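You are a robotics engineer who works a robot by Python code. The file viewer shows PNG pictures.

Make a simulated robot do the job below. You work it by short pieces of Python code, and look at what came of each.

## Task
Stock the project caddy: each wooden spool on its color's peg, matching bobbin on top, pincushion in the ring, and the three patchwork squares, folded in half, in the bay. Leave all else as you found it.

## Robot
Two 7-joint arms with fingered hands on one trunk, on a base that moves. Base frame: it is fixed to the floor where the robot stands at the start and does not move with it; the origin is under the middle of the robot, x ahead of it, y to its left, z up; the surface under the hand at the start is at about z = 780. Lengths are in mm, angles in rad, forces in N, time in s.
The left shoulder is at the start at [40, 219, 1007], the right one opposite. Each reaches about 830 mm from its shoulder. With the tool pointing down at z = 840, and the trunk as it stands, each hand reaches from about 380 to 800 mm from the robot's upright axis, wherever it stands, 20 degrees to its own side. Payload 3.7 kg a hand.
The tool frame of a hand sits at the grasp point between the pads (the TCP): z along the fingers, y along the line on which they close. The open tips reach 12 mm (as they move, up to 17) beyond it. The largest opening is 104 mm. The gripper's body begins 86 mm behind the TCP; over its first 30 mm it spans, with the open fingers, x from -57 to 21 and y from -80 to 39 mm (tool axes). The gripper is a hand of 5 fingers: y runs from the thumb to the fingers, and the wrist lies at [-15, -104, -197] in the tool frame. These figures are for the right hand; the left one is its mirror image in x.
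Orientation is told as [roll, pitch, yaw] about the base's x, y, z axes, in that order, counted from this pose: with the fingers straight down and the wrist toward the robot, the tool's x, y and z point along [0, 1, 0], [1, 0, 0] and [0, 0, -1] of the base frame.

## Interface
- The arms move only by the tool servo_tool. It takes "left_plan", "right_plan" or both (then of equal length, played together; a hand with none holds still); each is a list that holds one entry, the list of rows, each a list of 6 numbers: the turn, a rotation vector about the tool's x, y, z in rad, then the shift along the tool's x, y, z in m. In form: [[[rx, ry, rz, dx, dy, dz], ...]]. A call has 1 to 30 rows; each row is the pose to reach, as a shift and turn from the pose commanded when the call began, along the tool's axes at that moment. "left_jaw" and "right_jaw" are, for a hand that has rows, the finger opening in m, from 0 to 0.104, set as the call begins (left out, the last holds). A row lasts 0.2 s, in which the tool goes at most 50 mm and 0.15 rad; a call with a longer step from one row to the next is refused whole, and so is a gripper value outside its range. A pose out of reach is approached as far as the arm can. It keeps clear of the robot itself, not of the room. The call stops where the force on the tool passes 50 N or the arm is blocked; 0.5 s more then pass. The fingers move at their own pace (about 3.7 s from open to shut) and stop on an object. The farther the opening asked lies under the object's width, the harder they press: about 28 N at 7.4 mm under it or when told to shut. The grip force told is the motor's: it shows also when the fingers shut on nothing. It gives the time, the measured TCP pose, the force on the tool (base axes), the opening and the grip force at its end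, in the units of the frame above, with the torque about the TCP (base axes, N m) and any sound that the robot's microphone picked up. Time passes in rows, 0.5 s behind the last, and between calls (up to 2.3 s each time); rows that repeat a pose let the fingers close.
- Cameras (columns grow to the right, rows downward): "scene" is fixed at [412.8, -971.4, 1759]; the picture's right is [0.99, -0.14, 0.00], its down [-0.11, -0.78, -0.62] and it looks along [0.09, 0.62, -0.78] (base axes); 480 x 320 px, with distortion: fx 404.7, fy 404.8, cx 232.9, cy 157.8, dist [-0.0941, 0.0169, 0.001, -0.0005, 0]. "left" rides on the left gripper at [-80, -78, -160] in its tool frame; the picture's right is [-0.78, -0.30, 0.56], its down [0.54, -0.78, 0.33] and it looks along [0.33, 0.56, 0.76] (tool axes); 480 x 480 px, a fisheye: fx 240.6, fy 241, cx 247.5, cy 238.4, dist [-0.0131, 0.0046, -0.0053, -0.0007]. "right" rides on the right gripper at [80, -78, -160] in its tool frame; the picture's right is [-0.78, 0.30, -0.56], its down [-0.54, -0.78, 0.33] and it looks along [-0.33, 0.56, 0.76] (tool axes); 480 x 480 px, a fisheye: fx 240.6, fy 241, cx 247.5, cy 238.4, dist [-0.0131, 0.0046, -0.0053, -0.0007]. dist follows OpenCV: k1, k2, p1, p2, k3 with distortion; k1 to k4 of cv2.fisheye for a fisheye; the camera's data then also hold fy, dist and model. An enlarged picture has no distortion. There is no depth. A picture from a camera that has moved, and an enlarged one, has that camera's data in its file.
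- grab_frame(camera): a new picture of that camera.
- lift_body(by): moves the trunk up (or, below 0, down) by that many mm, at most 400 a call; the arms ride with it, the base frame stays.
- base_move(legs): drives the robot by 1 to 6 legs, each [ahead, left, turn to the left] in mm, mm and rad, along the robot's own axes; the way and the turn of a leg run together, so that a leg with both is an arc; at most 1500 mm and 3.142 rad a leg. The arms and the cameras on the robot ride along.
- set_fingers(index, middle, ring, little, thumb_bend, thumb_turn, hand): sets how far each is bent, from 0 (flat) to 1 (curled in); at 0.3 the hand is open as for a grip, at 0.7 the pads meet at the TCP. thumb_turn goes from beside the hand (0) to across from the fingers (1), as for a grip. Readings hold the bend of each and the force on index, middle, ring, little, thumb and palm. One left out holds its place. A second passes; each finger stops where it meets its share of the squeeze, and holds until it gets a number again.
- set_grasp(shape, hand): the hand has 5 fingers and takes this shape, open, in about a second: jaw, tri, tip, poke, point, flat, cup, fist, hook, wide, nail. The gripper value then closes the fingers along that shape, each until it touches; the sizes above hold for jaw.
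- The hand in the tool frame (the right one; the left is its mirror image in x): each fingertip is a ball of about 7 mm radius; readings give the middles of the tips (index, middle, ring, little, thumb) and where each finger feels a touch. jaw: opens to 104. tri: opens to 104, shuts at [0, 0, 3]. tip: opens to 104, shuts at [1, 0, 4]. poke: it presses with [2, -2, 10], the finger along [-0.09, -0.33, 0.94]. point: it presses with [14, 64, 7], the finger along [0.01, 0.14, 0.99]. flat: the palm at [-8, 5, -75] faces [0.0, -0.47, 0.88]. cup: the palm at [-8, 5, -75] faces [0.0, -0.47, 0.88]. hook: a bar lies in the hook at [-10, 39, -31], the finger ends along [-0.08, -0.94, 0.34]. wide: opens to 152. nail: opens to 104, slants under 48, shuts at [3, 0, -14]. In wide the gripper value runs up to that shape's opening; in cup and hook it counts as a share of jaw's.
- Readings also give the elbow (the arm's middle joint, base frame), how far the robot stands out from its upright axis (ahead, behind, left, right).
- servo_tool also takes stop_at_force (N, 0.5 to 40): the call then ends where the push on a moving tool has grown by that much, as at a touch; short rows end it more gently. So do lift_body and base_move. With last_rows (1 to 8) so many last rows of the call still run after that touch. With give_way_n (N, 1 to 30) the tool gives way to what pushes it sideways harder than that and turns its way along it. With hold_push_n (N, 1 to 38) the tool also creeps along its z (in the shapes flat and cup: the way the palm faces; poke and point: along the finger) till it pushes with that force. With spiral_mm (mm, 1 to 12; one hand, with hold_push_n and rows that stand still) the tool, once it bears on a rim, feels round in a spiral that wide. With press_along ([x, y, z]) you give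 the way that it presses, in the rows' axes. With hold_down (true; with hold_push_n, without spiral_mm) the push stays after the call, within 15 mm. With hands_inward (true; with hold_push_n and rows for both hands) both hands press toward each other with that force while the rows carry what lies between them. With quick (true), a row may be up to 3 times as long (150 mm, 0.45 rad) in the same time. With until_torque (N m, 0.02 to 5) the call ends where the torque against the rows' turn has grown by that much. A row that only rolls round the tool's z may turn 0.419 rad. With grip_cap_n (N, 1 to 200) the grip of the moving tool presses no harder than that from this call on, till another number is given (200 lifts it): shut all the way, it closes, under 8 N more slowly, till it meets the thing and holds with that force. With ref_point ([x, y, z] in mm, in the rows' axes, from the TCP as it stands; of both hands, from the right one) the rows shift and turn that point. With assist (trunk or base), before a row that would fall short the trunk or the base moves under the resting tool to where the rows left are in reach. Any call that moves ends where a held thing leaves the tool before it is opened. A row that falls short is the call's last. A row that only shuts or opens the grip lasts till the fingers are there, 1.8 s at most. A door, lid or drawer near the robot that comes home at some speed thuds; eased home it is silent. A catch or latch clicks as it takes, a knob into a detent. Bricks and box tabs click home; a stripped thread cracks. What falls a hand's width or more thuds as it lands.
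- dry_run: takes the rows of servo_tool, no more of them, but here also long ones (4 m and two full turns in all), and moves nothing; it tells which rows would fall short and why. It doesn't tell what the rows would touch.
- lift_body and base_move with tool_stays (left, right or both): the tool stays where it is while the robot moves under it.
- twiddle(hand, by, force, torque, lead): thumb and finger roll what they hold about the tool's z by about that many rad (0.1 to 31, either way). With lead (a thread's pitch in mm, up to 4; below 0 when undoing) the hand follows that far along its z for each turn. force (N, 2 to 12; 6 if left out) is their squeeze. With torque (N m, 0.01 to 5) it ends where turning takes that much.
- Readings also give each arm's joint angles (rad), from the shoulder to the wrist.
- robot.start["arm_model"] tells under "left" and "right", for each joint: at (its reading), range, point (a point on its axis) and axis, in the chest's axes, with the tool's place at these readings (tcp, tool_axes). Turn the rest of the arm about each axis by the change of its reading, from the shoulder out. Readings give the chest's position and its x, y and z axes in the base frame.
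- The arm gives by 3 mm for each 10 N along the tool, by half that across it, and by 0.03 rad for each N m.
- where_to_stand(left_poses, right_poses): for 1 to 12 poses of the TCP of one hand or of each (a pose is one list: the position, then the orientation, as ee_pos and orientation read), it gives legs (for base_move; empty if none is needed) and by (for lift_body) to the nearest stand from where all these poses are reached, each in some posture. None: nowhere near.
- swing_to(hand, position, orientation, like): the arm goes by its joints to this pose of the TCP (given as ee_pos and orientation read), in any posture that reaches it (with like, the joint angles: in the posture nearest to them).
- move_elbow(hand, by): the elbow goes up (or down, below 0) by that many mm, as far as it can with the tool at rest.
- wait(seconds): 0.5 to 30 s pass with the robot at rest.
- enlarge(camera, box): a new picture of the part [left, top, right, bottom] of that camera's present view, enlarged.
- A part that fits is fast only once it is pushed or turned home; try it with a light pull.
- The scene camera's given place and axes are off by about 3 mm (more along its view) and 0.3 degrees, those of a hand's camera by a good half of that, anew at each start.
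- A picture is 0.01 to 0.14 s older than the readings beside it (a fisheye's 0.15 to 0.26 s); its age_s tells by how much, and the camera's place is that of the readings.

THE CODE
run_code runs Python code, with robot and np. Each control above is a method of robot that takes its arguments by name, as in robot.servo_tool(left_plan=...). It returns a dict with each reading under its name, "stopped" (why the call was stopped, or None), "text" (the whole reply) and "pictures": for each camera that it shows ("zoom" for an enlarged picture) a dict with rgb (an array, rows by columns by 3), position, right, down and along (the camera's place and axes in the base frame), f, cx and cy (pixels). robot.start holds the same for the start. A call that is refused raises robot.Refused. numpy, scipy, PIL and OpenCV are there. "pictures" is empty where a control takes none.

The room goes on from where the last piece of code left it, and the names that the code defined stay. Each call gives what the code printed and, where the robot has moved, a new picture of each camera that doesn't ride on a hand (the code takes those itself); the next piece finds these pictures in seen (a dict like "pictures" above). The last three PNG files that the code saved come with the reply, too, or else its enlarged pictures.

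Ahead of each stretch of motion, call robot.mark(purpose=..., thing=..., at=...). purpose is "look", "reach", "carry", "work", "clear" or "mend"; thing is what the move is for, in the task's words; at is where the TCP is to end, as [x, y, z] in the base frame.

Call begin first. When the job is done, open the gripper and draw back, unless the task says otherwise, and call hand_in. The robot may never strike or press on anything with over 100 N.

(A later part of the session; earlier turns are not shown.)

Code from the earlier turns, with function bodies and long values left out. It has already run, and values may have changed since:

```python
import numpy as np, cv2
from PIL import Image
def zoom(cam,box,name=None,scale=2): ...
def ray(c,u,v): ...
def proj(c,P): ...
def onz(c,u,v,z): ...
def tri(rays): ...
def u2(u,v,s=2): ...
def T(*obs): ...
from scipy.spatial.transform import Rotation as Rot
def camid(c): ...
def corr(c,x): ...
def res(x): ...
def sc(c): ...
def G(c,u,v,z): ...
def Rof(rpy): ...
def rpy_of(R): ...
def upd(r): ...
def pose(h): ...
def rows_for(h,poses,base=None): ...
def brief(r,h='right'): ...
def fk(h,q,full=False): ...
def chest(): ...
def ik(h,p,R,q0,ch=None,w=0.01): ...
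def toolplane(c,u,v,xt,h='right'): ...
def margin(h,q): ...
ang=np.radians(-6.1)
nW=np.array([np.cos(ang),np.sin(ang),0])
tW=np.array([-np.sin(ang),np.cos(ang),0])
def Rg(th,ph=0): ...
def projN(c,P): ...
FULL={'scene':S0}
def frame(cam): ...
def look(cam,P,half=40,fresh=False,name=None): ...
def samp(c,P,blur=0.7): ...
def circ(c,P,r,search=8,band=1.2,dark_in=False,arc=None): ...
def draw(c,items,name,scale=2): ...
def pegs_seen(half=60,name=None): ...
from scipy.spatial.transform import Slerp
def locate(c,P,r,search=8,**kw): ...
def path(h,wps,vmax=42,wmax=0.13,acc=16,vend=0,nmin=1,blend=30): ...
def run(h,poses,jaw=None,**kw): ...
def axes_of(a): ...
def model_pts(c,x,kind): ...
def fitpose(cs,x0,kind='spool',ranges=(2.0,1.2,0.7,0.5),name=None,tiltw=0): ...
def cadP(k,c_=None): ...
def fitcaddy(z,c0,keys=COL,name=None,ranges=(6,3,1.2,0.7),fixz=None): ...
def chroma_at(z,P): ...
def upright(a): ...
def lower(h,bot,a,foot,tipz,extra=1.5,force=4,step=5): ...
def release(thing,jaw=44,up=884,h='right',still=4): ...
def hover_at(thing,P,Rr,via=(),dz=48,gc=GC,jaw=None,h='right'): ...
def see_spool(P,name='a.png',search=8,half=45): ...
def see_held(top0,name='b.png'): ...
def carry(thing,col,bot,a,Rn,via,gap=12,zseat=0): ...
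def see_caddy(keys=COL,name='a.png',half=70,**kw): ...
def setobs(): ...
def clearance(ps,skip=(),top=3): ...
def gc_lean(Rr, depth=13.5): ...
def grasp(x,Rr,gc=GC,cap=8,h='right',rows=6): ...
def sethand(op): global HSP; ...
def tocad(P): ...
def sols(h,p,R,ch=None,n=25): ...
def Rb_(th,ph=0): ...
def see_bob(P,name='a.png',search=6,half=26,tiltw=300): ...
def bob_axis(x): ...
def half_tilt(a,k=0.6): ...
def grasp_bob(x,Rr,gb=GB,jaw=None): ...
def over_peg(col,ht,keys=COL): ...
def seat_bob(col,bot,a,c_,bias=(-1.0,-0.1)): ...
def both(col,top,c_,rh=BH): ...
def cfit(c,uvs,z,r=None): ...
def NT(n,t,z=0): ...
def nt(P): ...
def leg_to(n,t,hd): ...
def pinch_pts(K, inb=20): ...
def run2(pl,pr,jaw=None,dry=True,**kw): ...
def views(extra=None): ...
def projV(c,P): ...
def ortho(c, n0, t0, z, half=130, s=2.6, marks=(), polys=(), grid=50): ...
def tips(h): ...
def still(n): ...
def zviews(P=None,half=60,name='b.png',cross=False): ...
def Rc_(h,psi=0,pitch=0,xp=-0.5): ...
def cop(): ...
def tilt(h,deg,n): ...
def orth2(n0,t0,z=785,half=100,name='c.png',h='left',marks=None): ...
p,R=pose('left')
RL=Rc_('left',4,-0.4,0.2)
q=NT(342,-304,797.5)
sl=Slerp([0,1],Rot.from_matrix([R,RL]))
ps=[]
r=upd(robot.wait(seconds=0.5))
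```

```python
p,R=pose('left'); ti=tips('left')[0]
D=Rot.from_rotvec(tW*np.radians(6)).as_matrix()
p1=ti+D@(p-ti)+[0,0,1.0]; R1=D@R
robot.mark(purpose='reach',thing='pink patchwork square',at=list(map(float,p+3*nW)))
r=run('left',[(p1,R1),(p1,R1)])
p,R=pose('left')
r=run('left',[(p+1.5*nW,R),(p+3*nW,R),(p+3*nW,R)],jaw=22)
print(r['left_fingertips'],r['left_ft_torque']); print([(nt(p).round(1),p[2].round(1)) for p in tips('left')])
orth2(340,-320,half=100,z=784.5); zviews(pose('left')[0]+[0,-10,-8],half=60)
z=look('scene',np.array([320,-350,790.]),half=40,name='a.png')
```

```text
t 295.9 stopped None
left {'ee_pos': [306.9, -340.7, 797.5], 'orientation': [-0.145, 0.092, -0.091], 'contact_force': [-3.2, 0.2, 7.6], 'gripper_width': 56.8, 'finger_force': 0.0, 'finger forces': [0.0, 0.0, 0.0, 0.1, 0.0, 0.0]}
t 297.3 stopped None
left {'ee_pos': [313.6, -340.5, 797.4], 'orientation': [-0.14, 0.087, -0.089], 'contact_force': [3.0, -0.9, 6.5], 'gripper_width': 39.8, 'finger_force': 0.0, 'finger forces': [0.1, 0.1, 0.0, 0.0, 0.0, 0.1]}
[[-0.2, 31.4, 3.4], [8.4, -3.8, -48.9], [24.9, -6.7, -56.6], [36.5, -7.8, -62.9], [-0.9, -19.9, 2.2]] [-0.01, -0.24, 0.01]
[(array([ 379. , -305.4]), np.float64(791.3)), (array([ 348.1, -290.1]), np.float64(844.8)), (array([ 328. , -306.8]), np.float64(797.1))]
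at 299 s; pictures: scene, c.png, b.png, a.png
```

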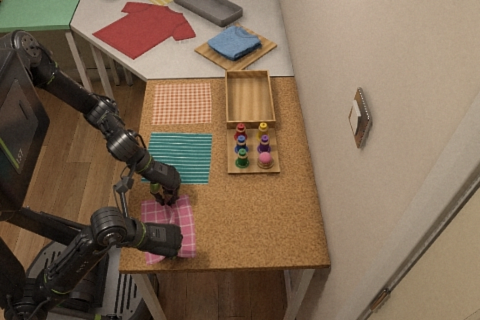

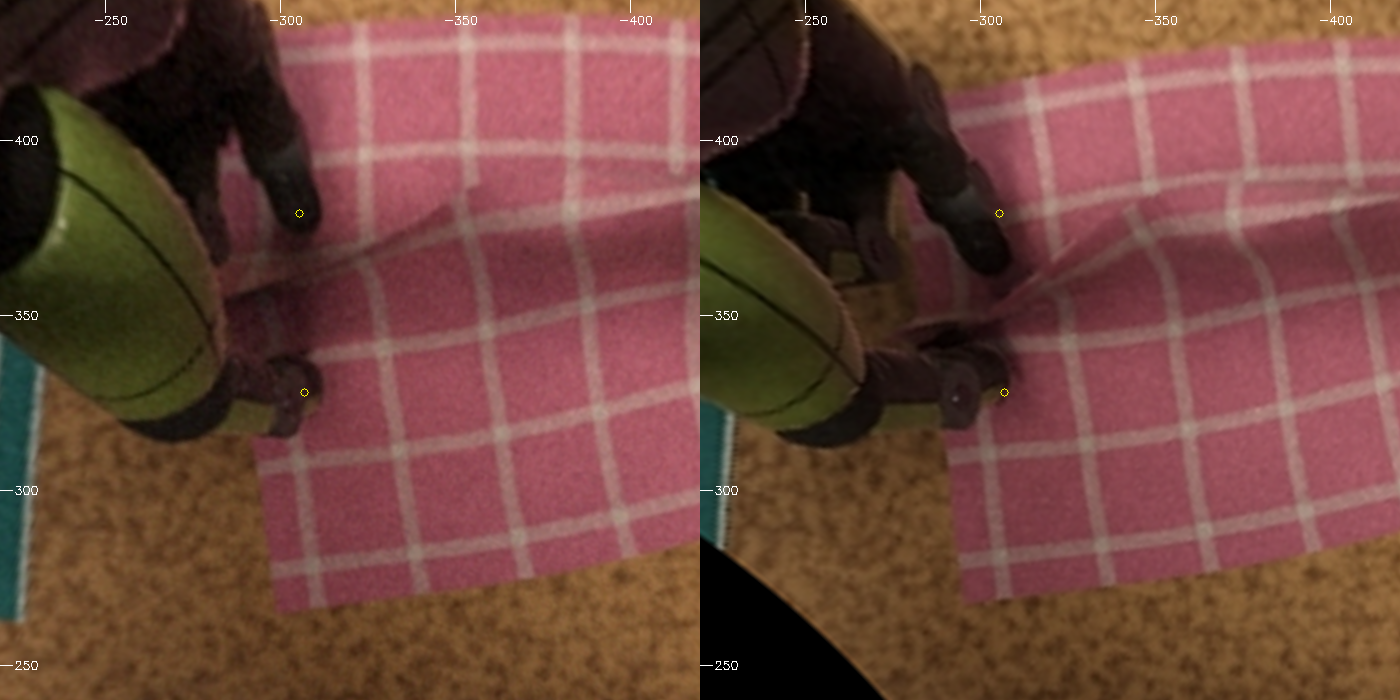

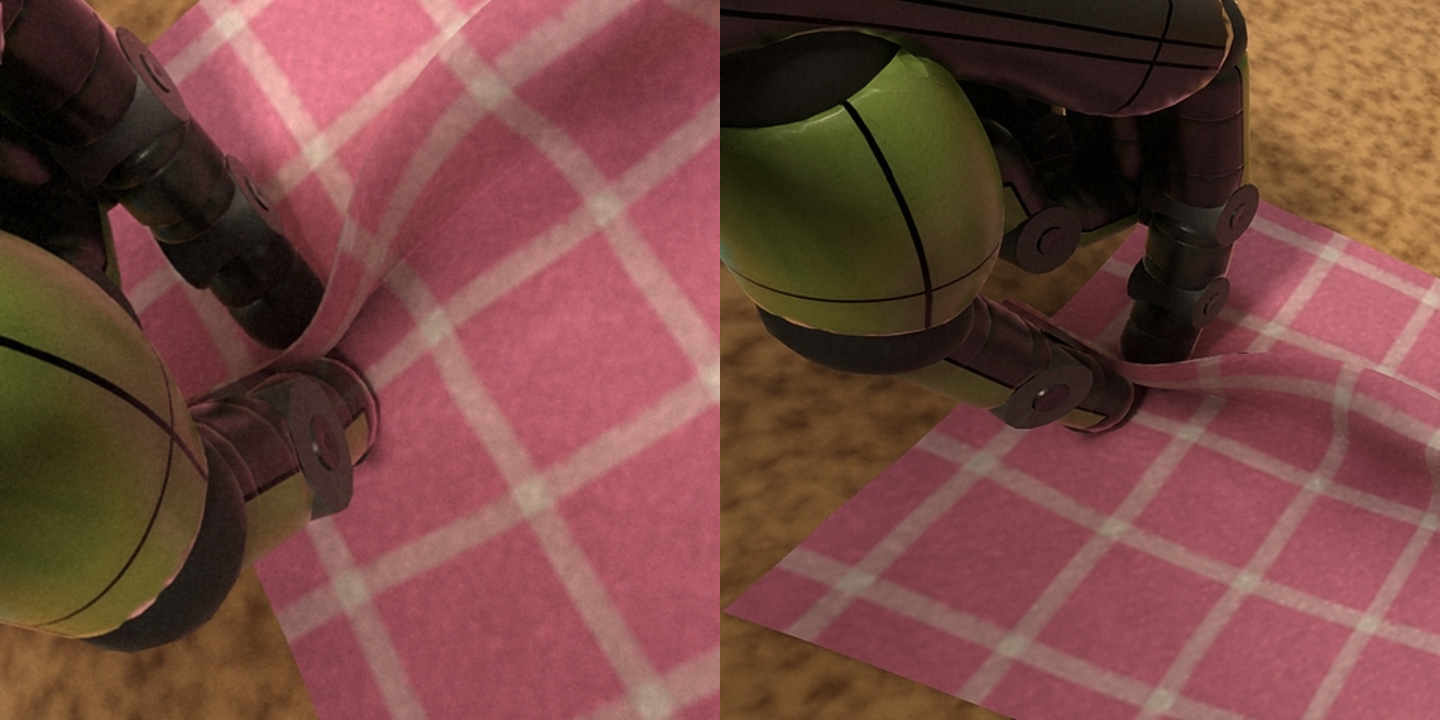

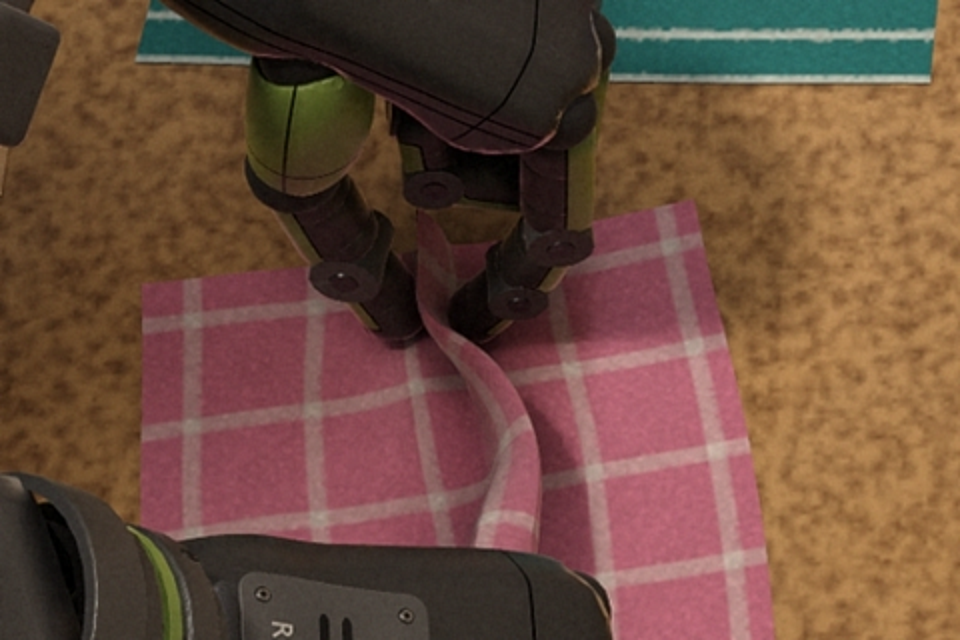

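```python
p,R=pose('left'); D=Rot.from_rotvec(tW*np.radians(-5)).as_matrix(); c=p+R@np.array([0,2,4.])
p1=c+D@(p-c)+[0,0,0.8]; R1=D@R
robot.mark(purpose='work',thing='pink patchwork square',at=list(map(float,p1)))
r=run('left',[(p1,R1)]*5,jaw=0,grip_cap_n=20)
print(r['left_fingertips'],r['left_ft_torque']); print([(nt(p).round(1),p[2].round(1)) for p in tips('left')])
orth2(340,-320,half=100,z=784.5); zviews(pose('left')[0]+[0,-10,-8],half=60)
z=look('scene',np.array([320,-350,790.]),half=40,name='a.png')
```

```text
t 300.2 stopped None
left {'ee_pos': [310.3, -340.5, 794.6], 'orientation': [-0.141, 0.016, -0.091], 'contact_force': [0.3, -0.2, 0.6], 'gripper_width': 8.4, 'finger_force': 19.9, 'finger forces': [0.0, 0.0, 0.1, 0.1, 0.1, 0.1]}
[[-1.5, 7.2, 1.7], [8.8, -3.0, -58.2], [25.2, -4.4, -64.5], [37.1, -4.9, -70.4], [-1.1, -7.0, 0.7]] [0.0, 0.01, 0.02]
[(array([ 351.9, -307.2]), np.float64(793.0)), (array([ 342.4, -288.7]), np.float64(851.0)), (array([ 337.7, -306.9]), np.float64(794.2))]
at 300 s; pictures: scene, c.png, b.png, a.png
```

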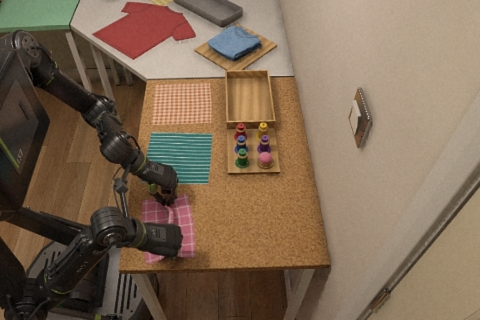

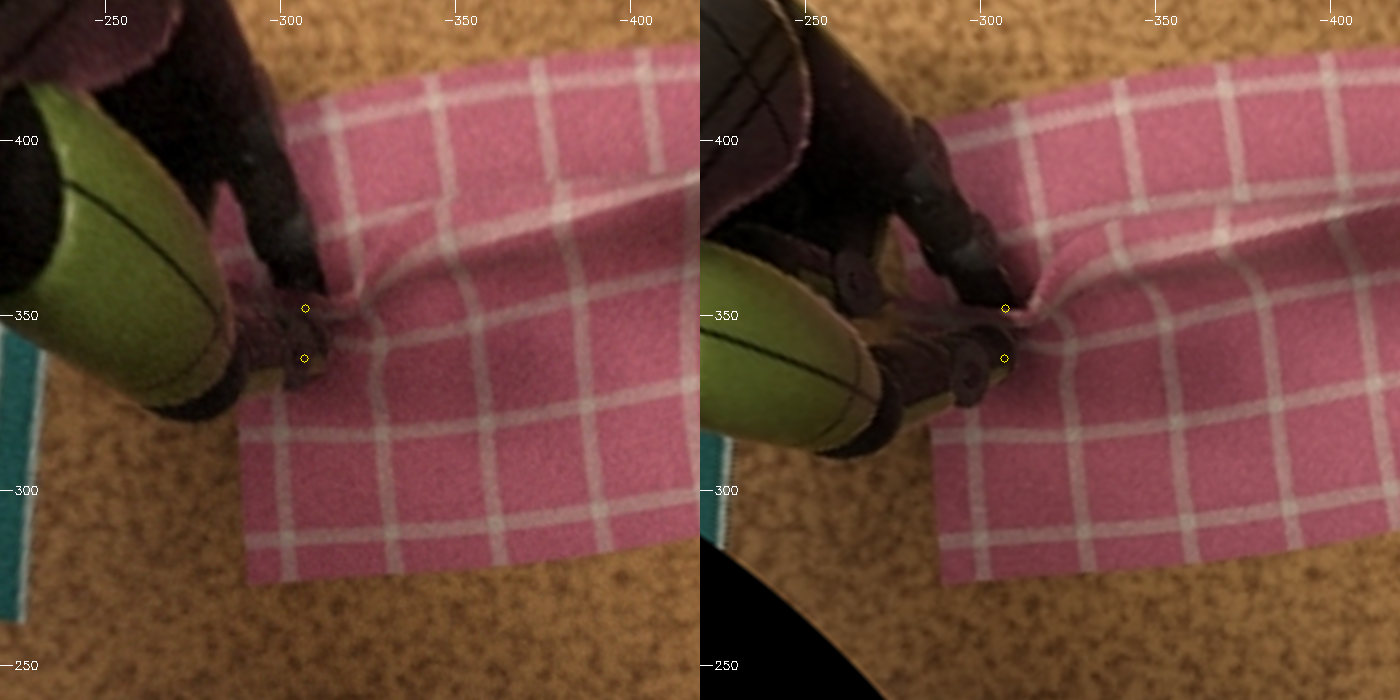

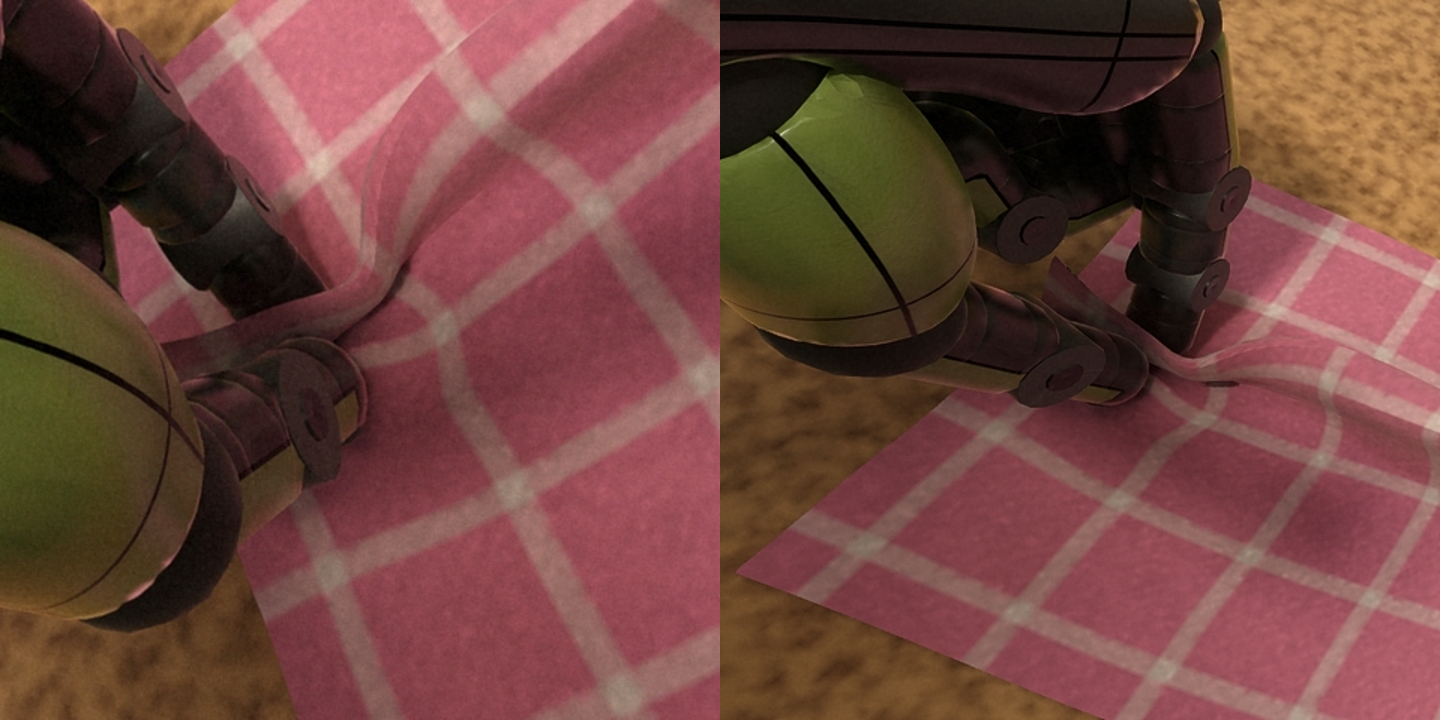

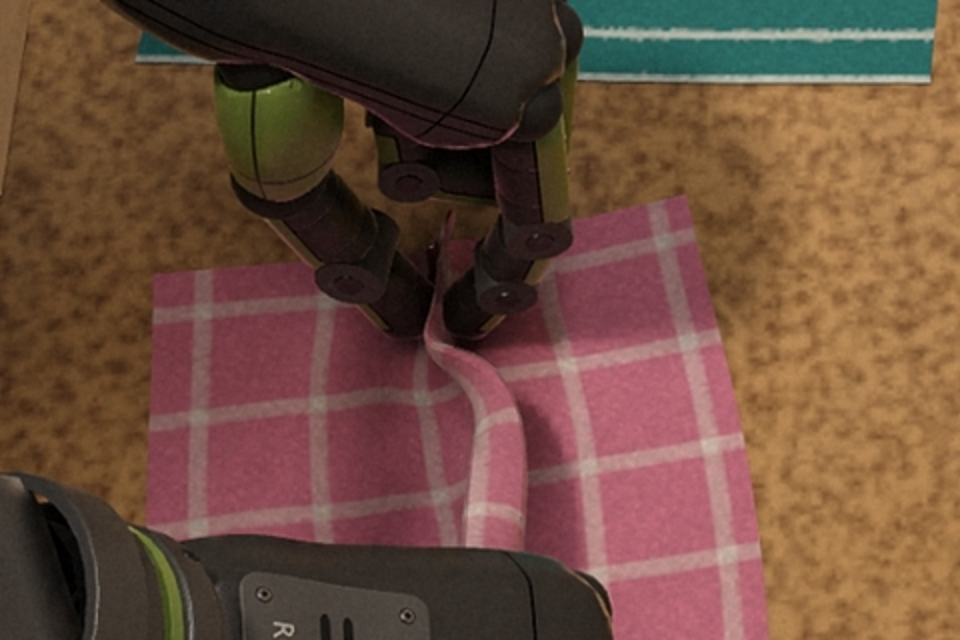

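```python
ALPHA,LEAN=7,9
def both(c,sep=153,pitch=0,psi=0,dz=0):
    d=np.cos(np.radians(psi))*tW-np.sin(np.radians(psi))*nW
    return (c+d*sep/2+[0,0,dz],Rc_('left',psi,pitch,0)),(c-d*sep/2,Rc_('right',psi,pitch,0))
def path2(wl,wr,vmax=40,acc=14,blend=30,wmax=0.12):
    # both hands on one time law
    P={h:[pose(h)]+w for h,w in(('left',wl),('right',wr))}
    seg=[max(max(np.linalg.norm(P[h][i+1][0]-P[h][i][0]),Rot.from_matrix(P[h][i][1].T@P[h][i+1][1]).magnitude()*vmax/wmax,1e-3) for h in P) for i in range(len(wl))]
    S=np.r_[0,np.cumsum(seg)]; L=S[-1]; ss=np.linspace(0,L,2001)
    v=np.minimum(vmax,np.minimum(np.sqrt(2*acc*ss+(acc/2)**2),np.sqrt(2*acc*(L-ss)+(acc/2)**2)))
    t=np.r_[0,np.cumsum(np.diff(ss)/v[1:])]; n=int(np.ceil(t[-1])); sk=np.interp(np.arange(1,n+1)*t[-1]/n,t,ss); out={}
    for h in P:
        Ps=np.array([x[0] for x in P[h]]); sl=Slerp(S,Rot.from_matrix([x[1] for x in P[h]])); out[h]=[]
        for s_ in sk:
            b=min(blend,s_,L-s_); w=np.clip(s_+np.linspace(-b,b,15),0,L)
            out[h].append((np.stack([np.interp(w,S,Ps[:,k]) for k in range(3)],-1).mean(0),sl(w).mean().as_matrix()))
    return out['left'],out['right']
W=[both(NT(362,-382,850),152,0,-3),both(NT(385,-375,890),154),both(NT(415,-350,925),154)]
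pl,pr=path2([w[0] for w in W],[w[1] for w in W],vmax=24,acc=8,blend=20)
print(len(pl),[round(np.linalg.norm(a[0]-b[0]),1) for a,b in zip(pl,pr)])
robot.mark(purpose='carry',thing='pink patchwork square',at=list(map(float,pr[-1][0])))
r=run2(pl+[pl[-1]],pr+[pr[-1]])
views(); zviews(half=110,cross=False,P=(pose('left')[0]+pose('right')[0])/2-[0,0,25])
z=look('scene',(pose('left')[0]+pose('right')[0])/2,half=80,name='c.png')
```

```text
9 [np.float64(155.5), np.float64(153.3), np.float64(151.9), np.float64(152.4), np.float64(153.3), np.float64(153.9), np.float64(154.0), np.float64(154.0), np.float64(154.0)]
t 302.4 stopped None
left {'ee_pos': [384.5, -315.1, 923.9], 'orientation': [-0.155, 0.0, -0.23], 'contact_force': [0.0, 0.0, -0.1], 'gripper_width': 8.4, 'finger_force': 20.0, 'finger forces': [0.0, 0.0, 0.0, 0.0, 0.0, 0.1]}
right {'ee_pos': [367.3, -468.6, 925.2], 'orientation': [0.154, 0.0, 0.012], 'contact_force': [0.1, 0.4, -0.5], 'gripper_width': 1.4, 'finger_force': 20.1, 'finger forces': [0.0, 0.0, 0.0, 0.0, 0.0, 0.1]}
at 306 s; pictures: scene, a.png, b.png, c.png
```

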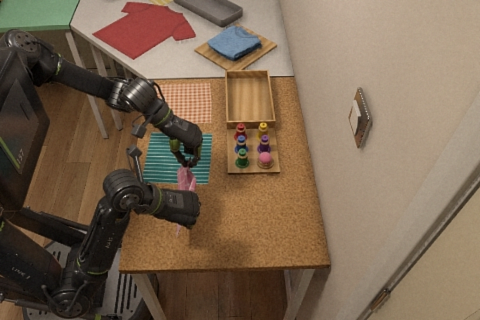

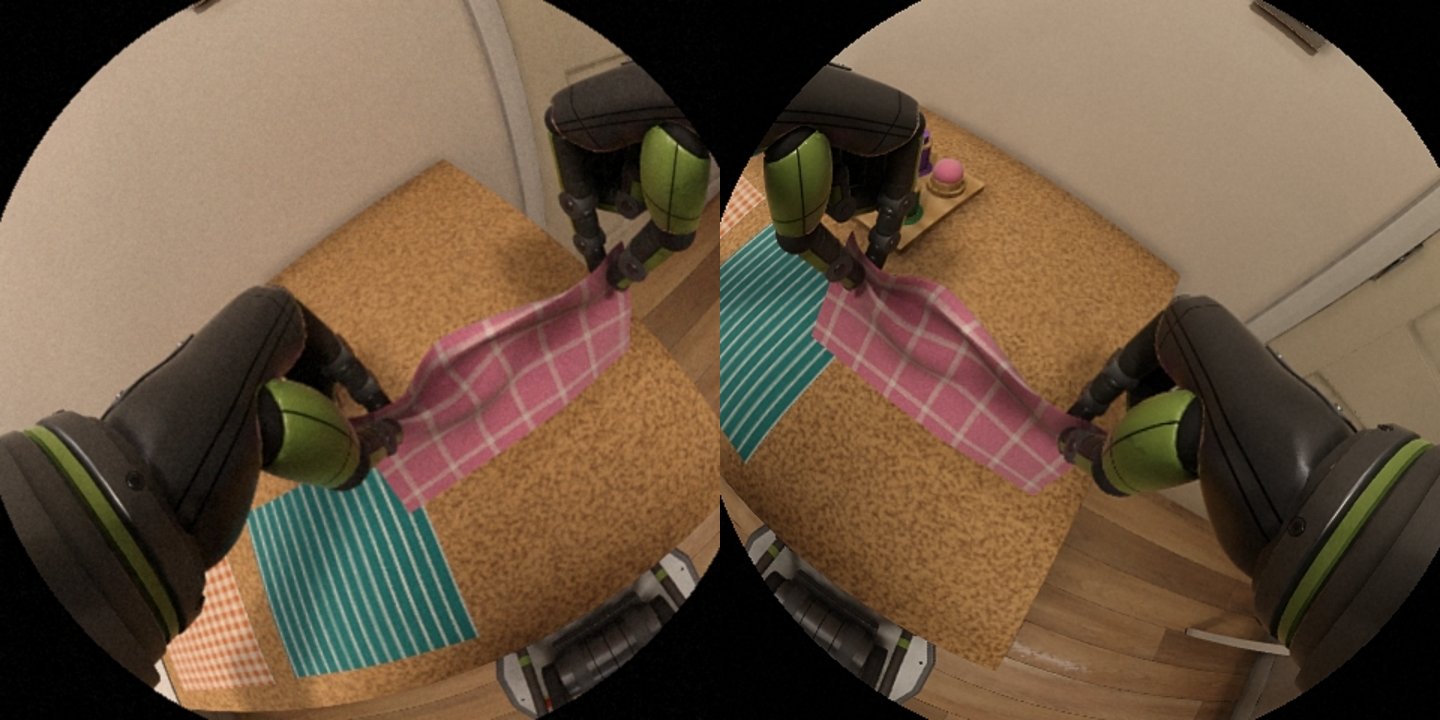

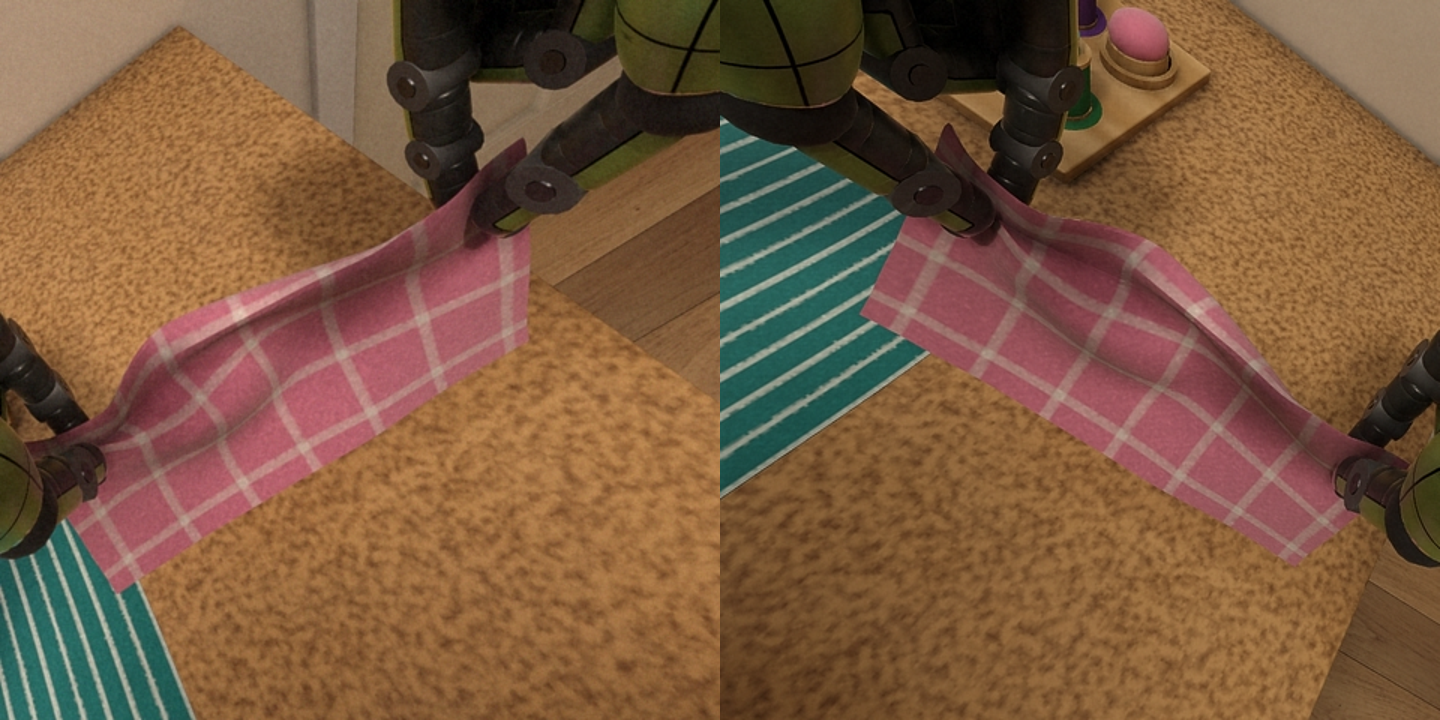

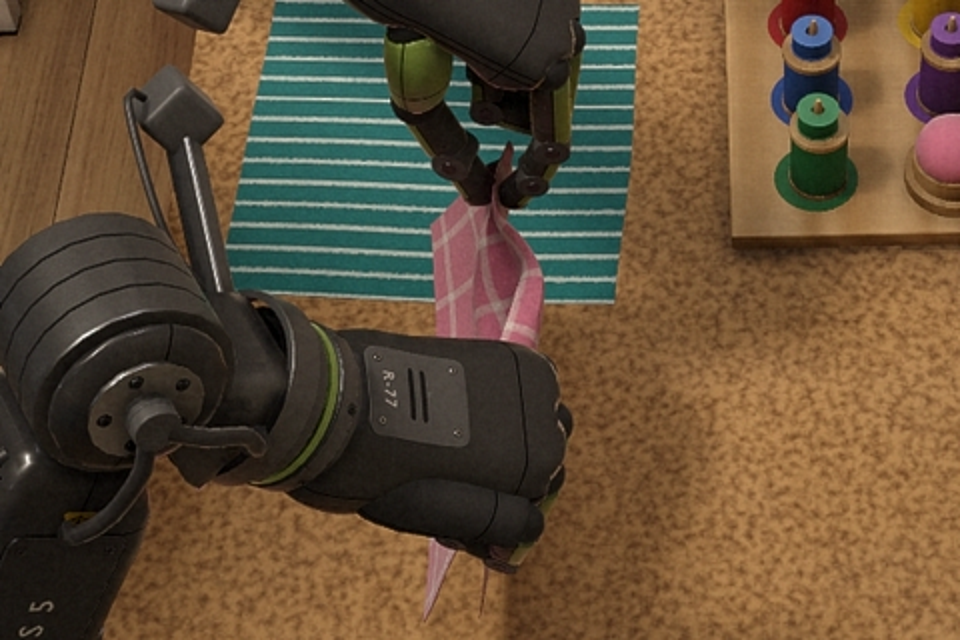

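```python
leg=leg_to(-5,0,ang); print(leg)
robot.mark(purpose='carry',thing='pink patchwork square',at=list(map(float,pose('right')[0]+35*nW+320*tW)))
r=upd(robot.base_move(legs=[leg])); brief(r,['left','right']); print(r['robot x, y, heading'], nt(pose('left')[0]),nt(pose('right')[0]))
views()
frame('scene')
bay=[NT(526,216,794),NT(670,216,794),NT(670,-29,794),NT(526,-29,794)]
bayT=[b+[0,0,34] for b in bay]
im=np.hstack([ortho(FULL[c],580,80,828,half=175,s=2.0,polys=[bayT]) for c in('left','right')]); Image.fromarray(im).save('b.png')
z=look('scene',NT(520,40,850),half=80,name='c.png')
```

```text
[38.61948265132257, 314.8719124647314, -0.004090024685620419]
t 309.4 stopped None
left {'ee_pos': [454.6, -2.7, 924.5], 'orientation': [-0.155, -0.002, -0.23], 'contact_force': [0.1, 0.1, 0.0], 'gripper_width': 8.4, 'finger_force': 19.4, 'finger forces': [0.1, 0.0, 0.0, 0.1, 0.0, 0.0]}
right {'ee_pos': [437.8, -156.3, 925.0], 'orientation': [0.152, 0.0, 0.012], 'contact_force': [0.2, 0.7, -0.5], 'gripper_width': 1.4, 'finger_force': 19.8, 'finger forces': [0.0, 0.0, 0.1, 0.0, 0.0, 0.0]}
[-6.3, 2.2, -0.104] [452.31  45.62] [ 451.93 -108.89]
at 313 s; pictures: scene, a.png, b.png, c.png
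```

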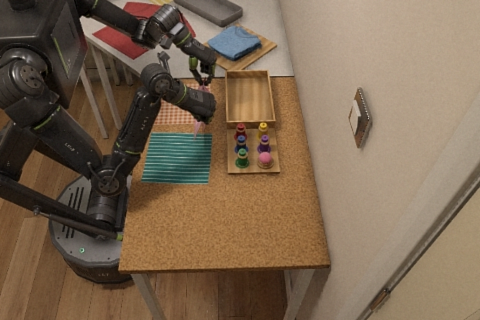

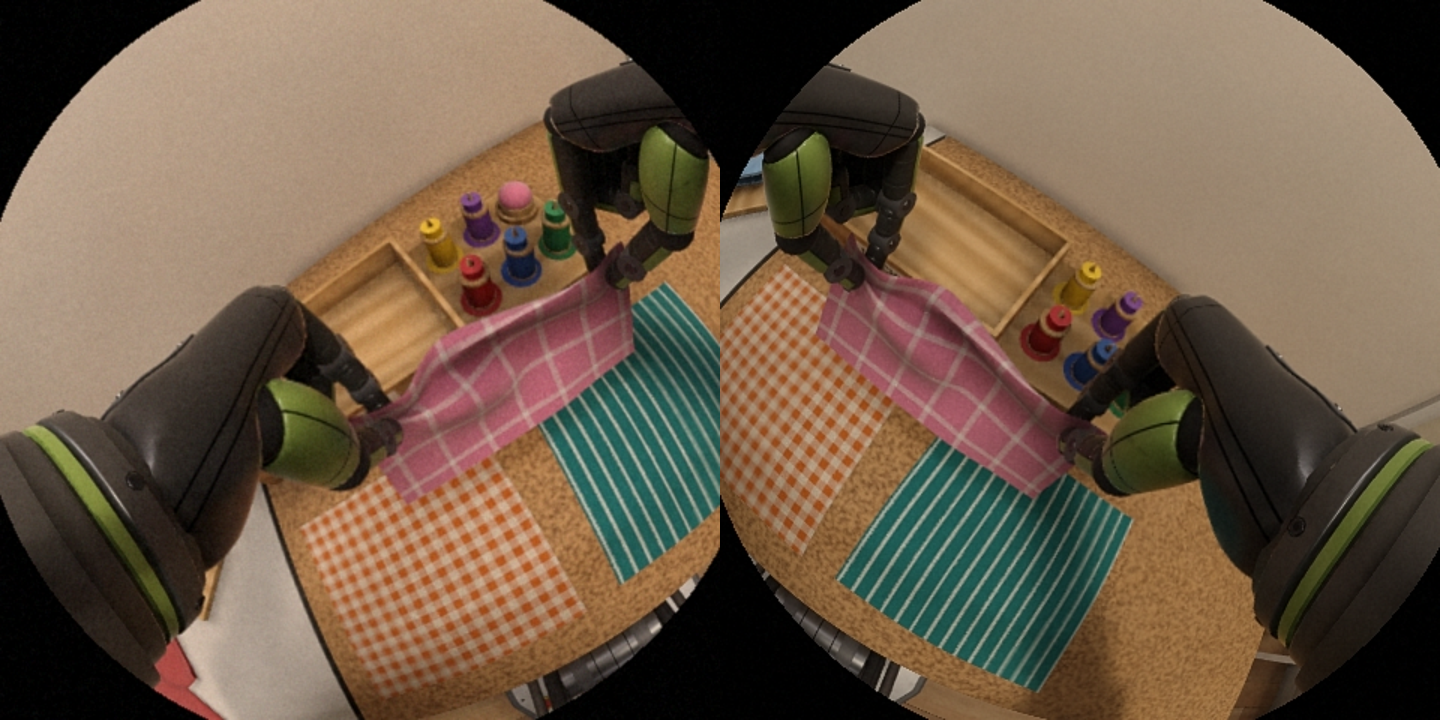

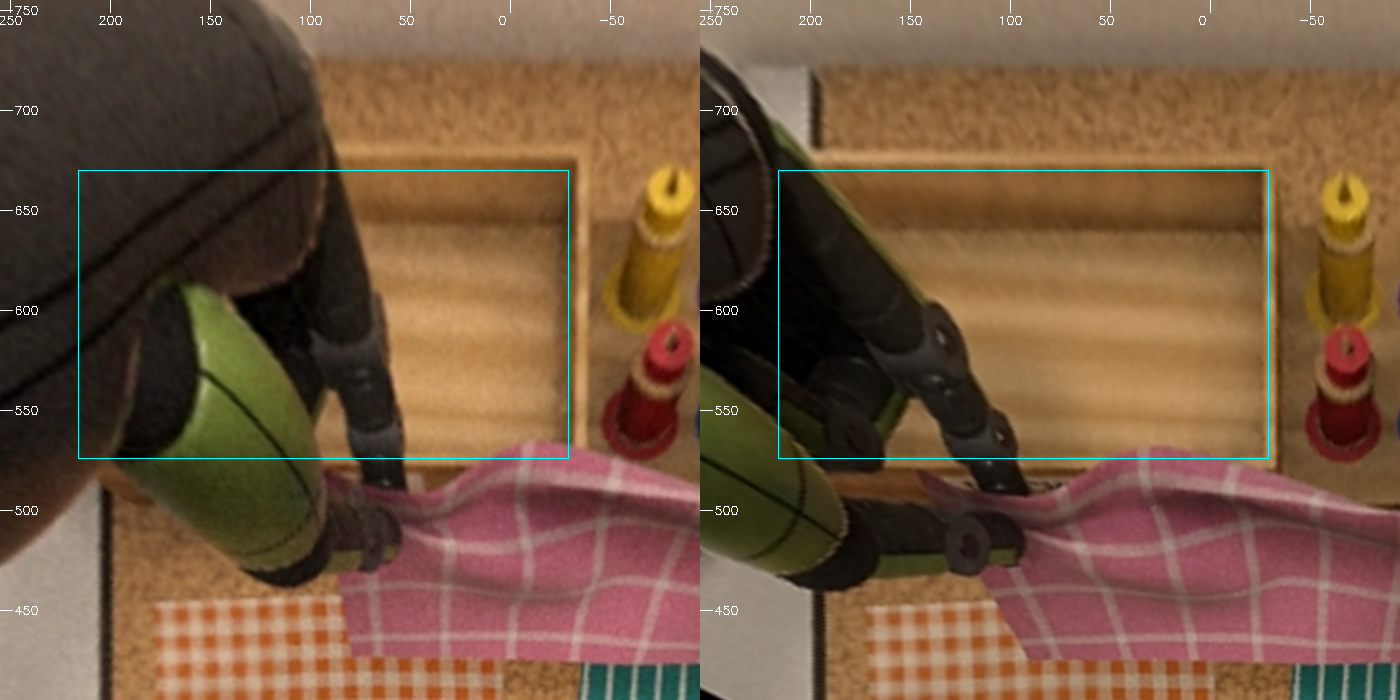

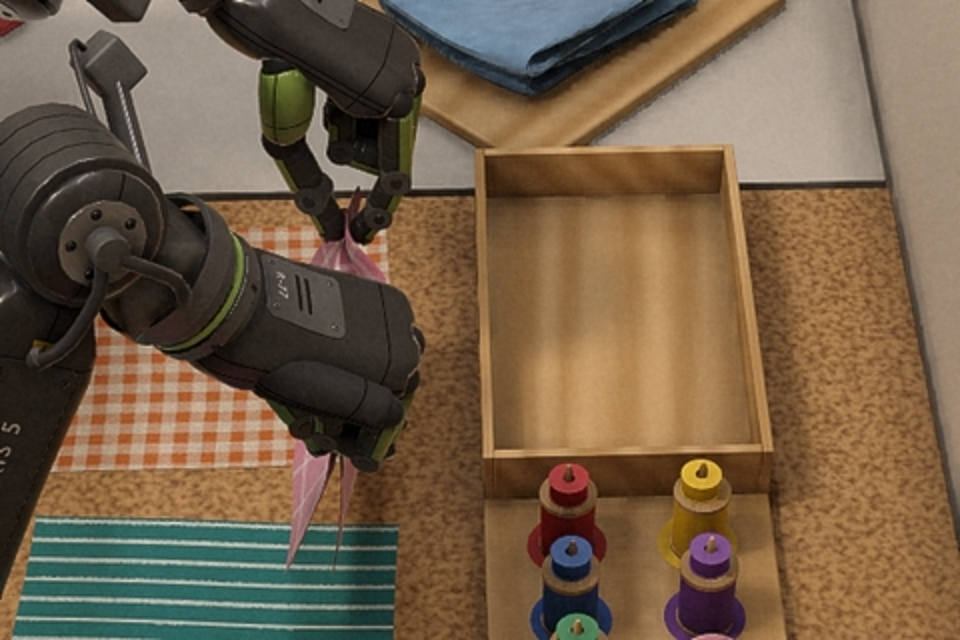

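```python
W=[both(NT(478,92,905),155),both(NT(525,100,877),155,2),both(NT(565,100,851),155,5),both(NT(606,100,823),155,8)]
pl,pr=path2([w[0] for w in W],[w[1] for w in W],vmax=24,acc=5,blend=20)
print(len(pl),[(nt((a[0]+b[0])/2).round().tolist(),round(a[0][2])) for a,b in zip(pl,pr)])
robot.mark(purpose='carry',thing='pink patchwork square',at=list(map(float,pr[-1][0])))
r=run2(pl+[pl[-1]],pr+[pr[-1]],stop_at_force=None) if False else run2(pl+[pl[-1]],pr+[pr[-1]])
views(); zviews(half=110,cross=False,P=(pose('left')[0]+pose('right')[0])/2-[10,0,15])
z=look('scene',NT(600,80,830),half=65,name='c.png')
```

```text
16 [([453.0, -27.0], 924), ([455.0, -18.0], 922), ([458.0, -4.0], 920), ([462.0, 15.0], 917), ([466.0, 37.0], 914), ([471.0, 59.0], 910), ([477.0, 81.0], 906), ([490.0, 93.0], 898), ([509.0, 97.0], 887), ([529.0, 100.0], 875), ([548.0, 100.0], 862), ([567.0, 100.0], 849), ([583.0, 100.0], 839), ([594.0, 100.0], 831), ([602.0, 100.0], 826), ([606.0, 100.0], 823)]
t 317.9 stopped None
left {'ee_pos': [621.4, 111.9, 822.8], 'orientation': [-0.175, 0.134, -0.23], 'contact_force': [0.2, 0.1, 0.1], 'gripper_width': 8.4, 'finger_force': 20.1, 'finger forces': [0.1, 0.0, 0.0, 0.0, 0.0, 0.1]}
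right {'ee_pos': [605.4, -41.7, 823.3], 'orientation': [0.173, 0.132, 0.019], 'contact_force': [0.2, 0.3, -0.4], 'gripper_width': 1.4, 'finger_force': 20.4, 'finger forces': [0.0, 0.0, 0.0, 0.0, 0.0, 0.0]}
at 322 s; pictures: scene, a.png, b.png, c.png
```

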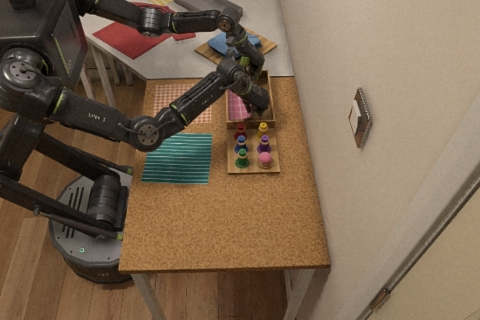

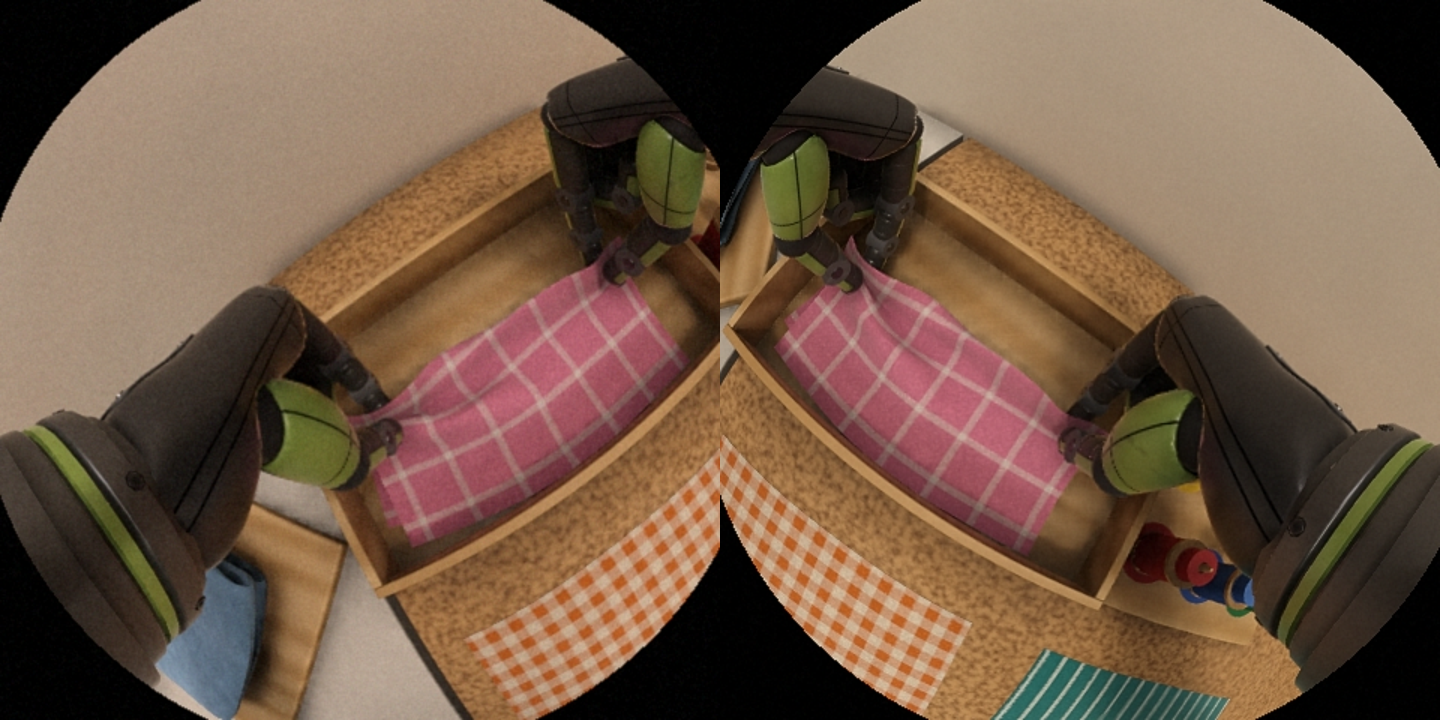

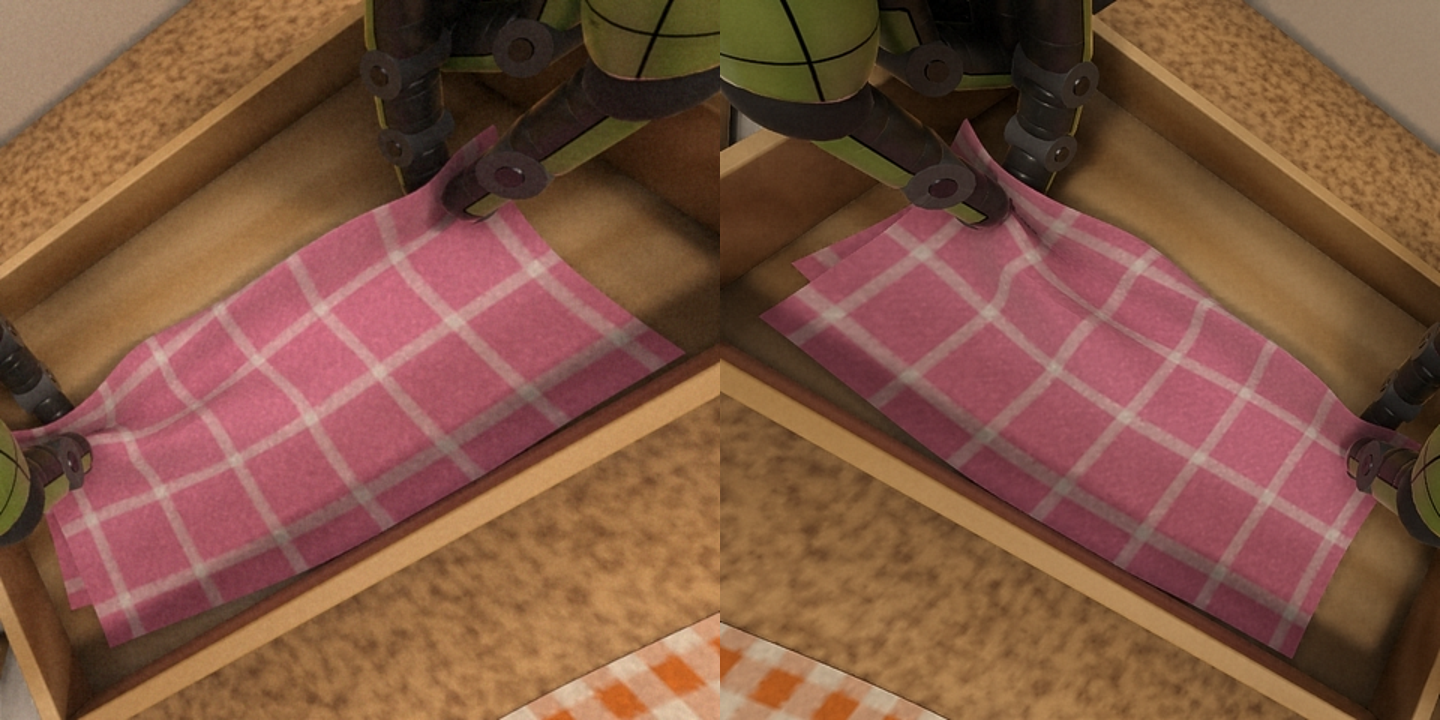

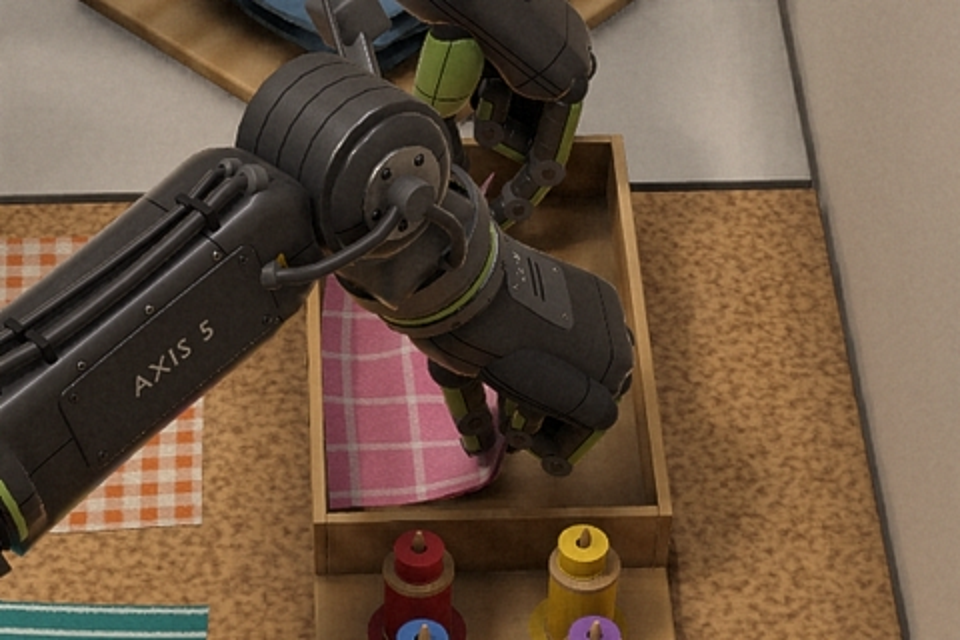

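```python
def letgo(thing,jaw=52,dn=10,up=890):
    (a,Ra),(b,Rb)=pose('left'),pose('right'); pl=[];pr=[]; H=up-a[2]
    for n_,z_ in[(.4,.0),(.8,.02),(1,.05),(1,.1),(1,.2),(.8,.42),(.2,.7),(-.6,.92),(-1,1)]:
        d=n_*dn*nW+[0,0,z_*H]; pl.append((a+d,Ra)); pr.append((b+d,Rb))
    robot.mark(purpose='clear',thing=thing,at=list(map(float,pr[-1][0])))
    return run2(pl,pr,jaw=jaw)
r=letgo('pink patchwork square')
views(); zviews(half=100,P=NT(590,100,800))
im=np.hstack([ortho(FULL[c],590,95,797,half=140,s=2.5,polys=[bay]) for c in('left','right')]); Image.fromarray(im).save('c.png')
```

```text
t 324.7 stopped None
left {'ee_pos': [611.4, 112.0, 890.2], 'orientation': [-0.175, 0.14, -0.23], 'contact_force': [0.3, 0.0, -0.5], 'gripper_width': 52.1, 'finger_force': 0.1, 'finger forces': [0.0, 0.1, 0.0, 0.1, 0.0, 0.1]}
right {'ee_pos': [595.4, -41.8, 890.0], 'orientation': [0.173, 0.136, 0.018], 'contact_force': [0.6, 0.3, -0.6], 'gripper_width': 52.1, 'finger_force': 0.1, 'finger forces': [0.1, 0.1, 0.1, 0.0, 0.1, 0.0]}
at 325 s; pictures: scene, a.png, b.png, c.png
```

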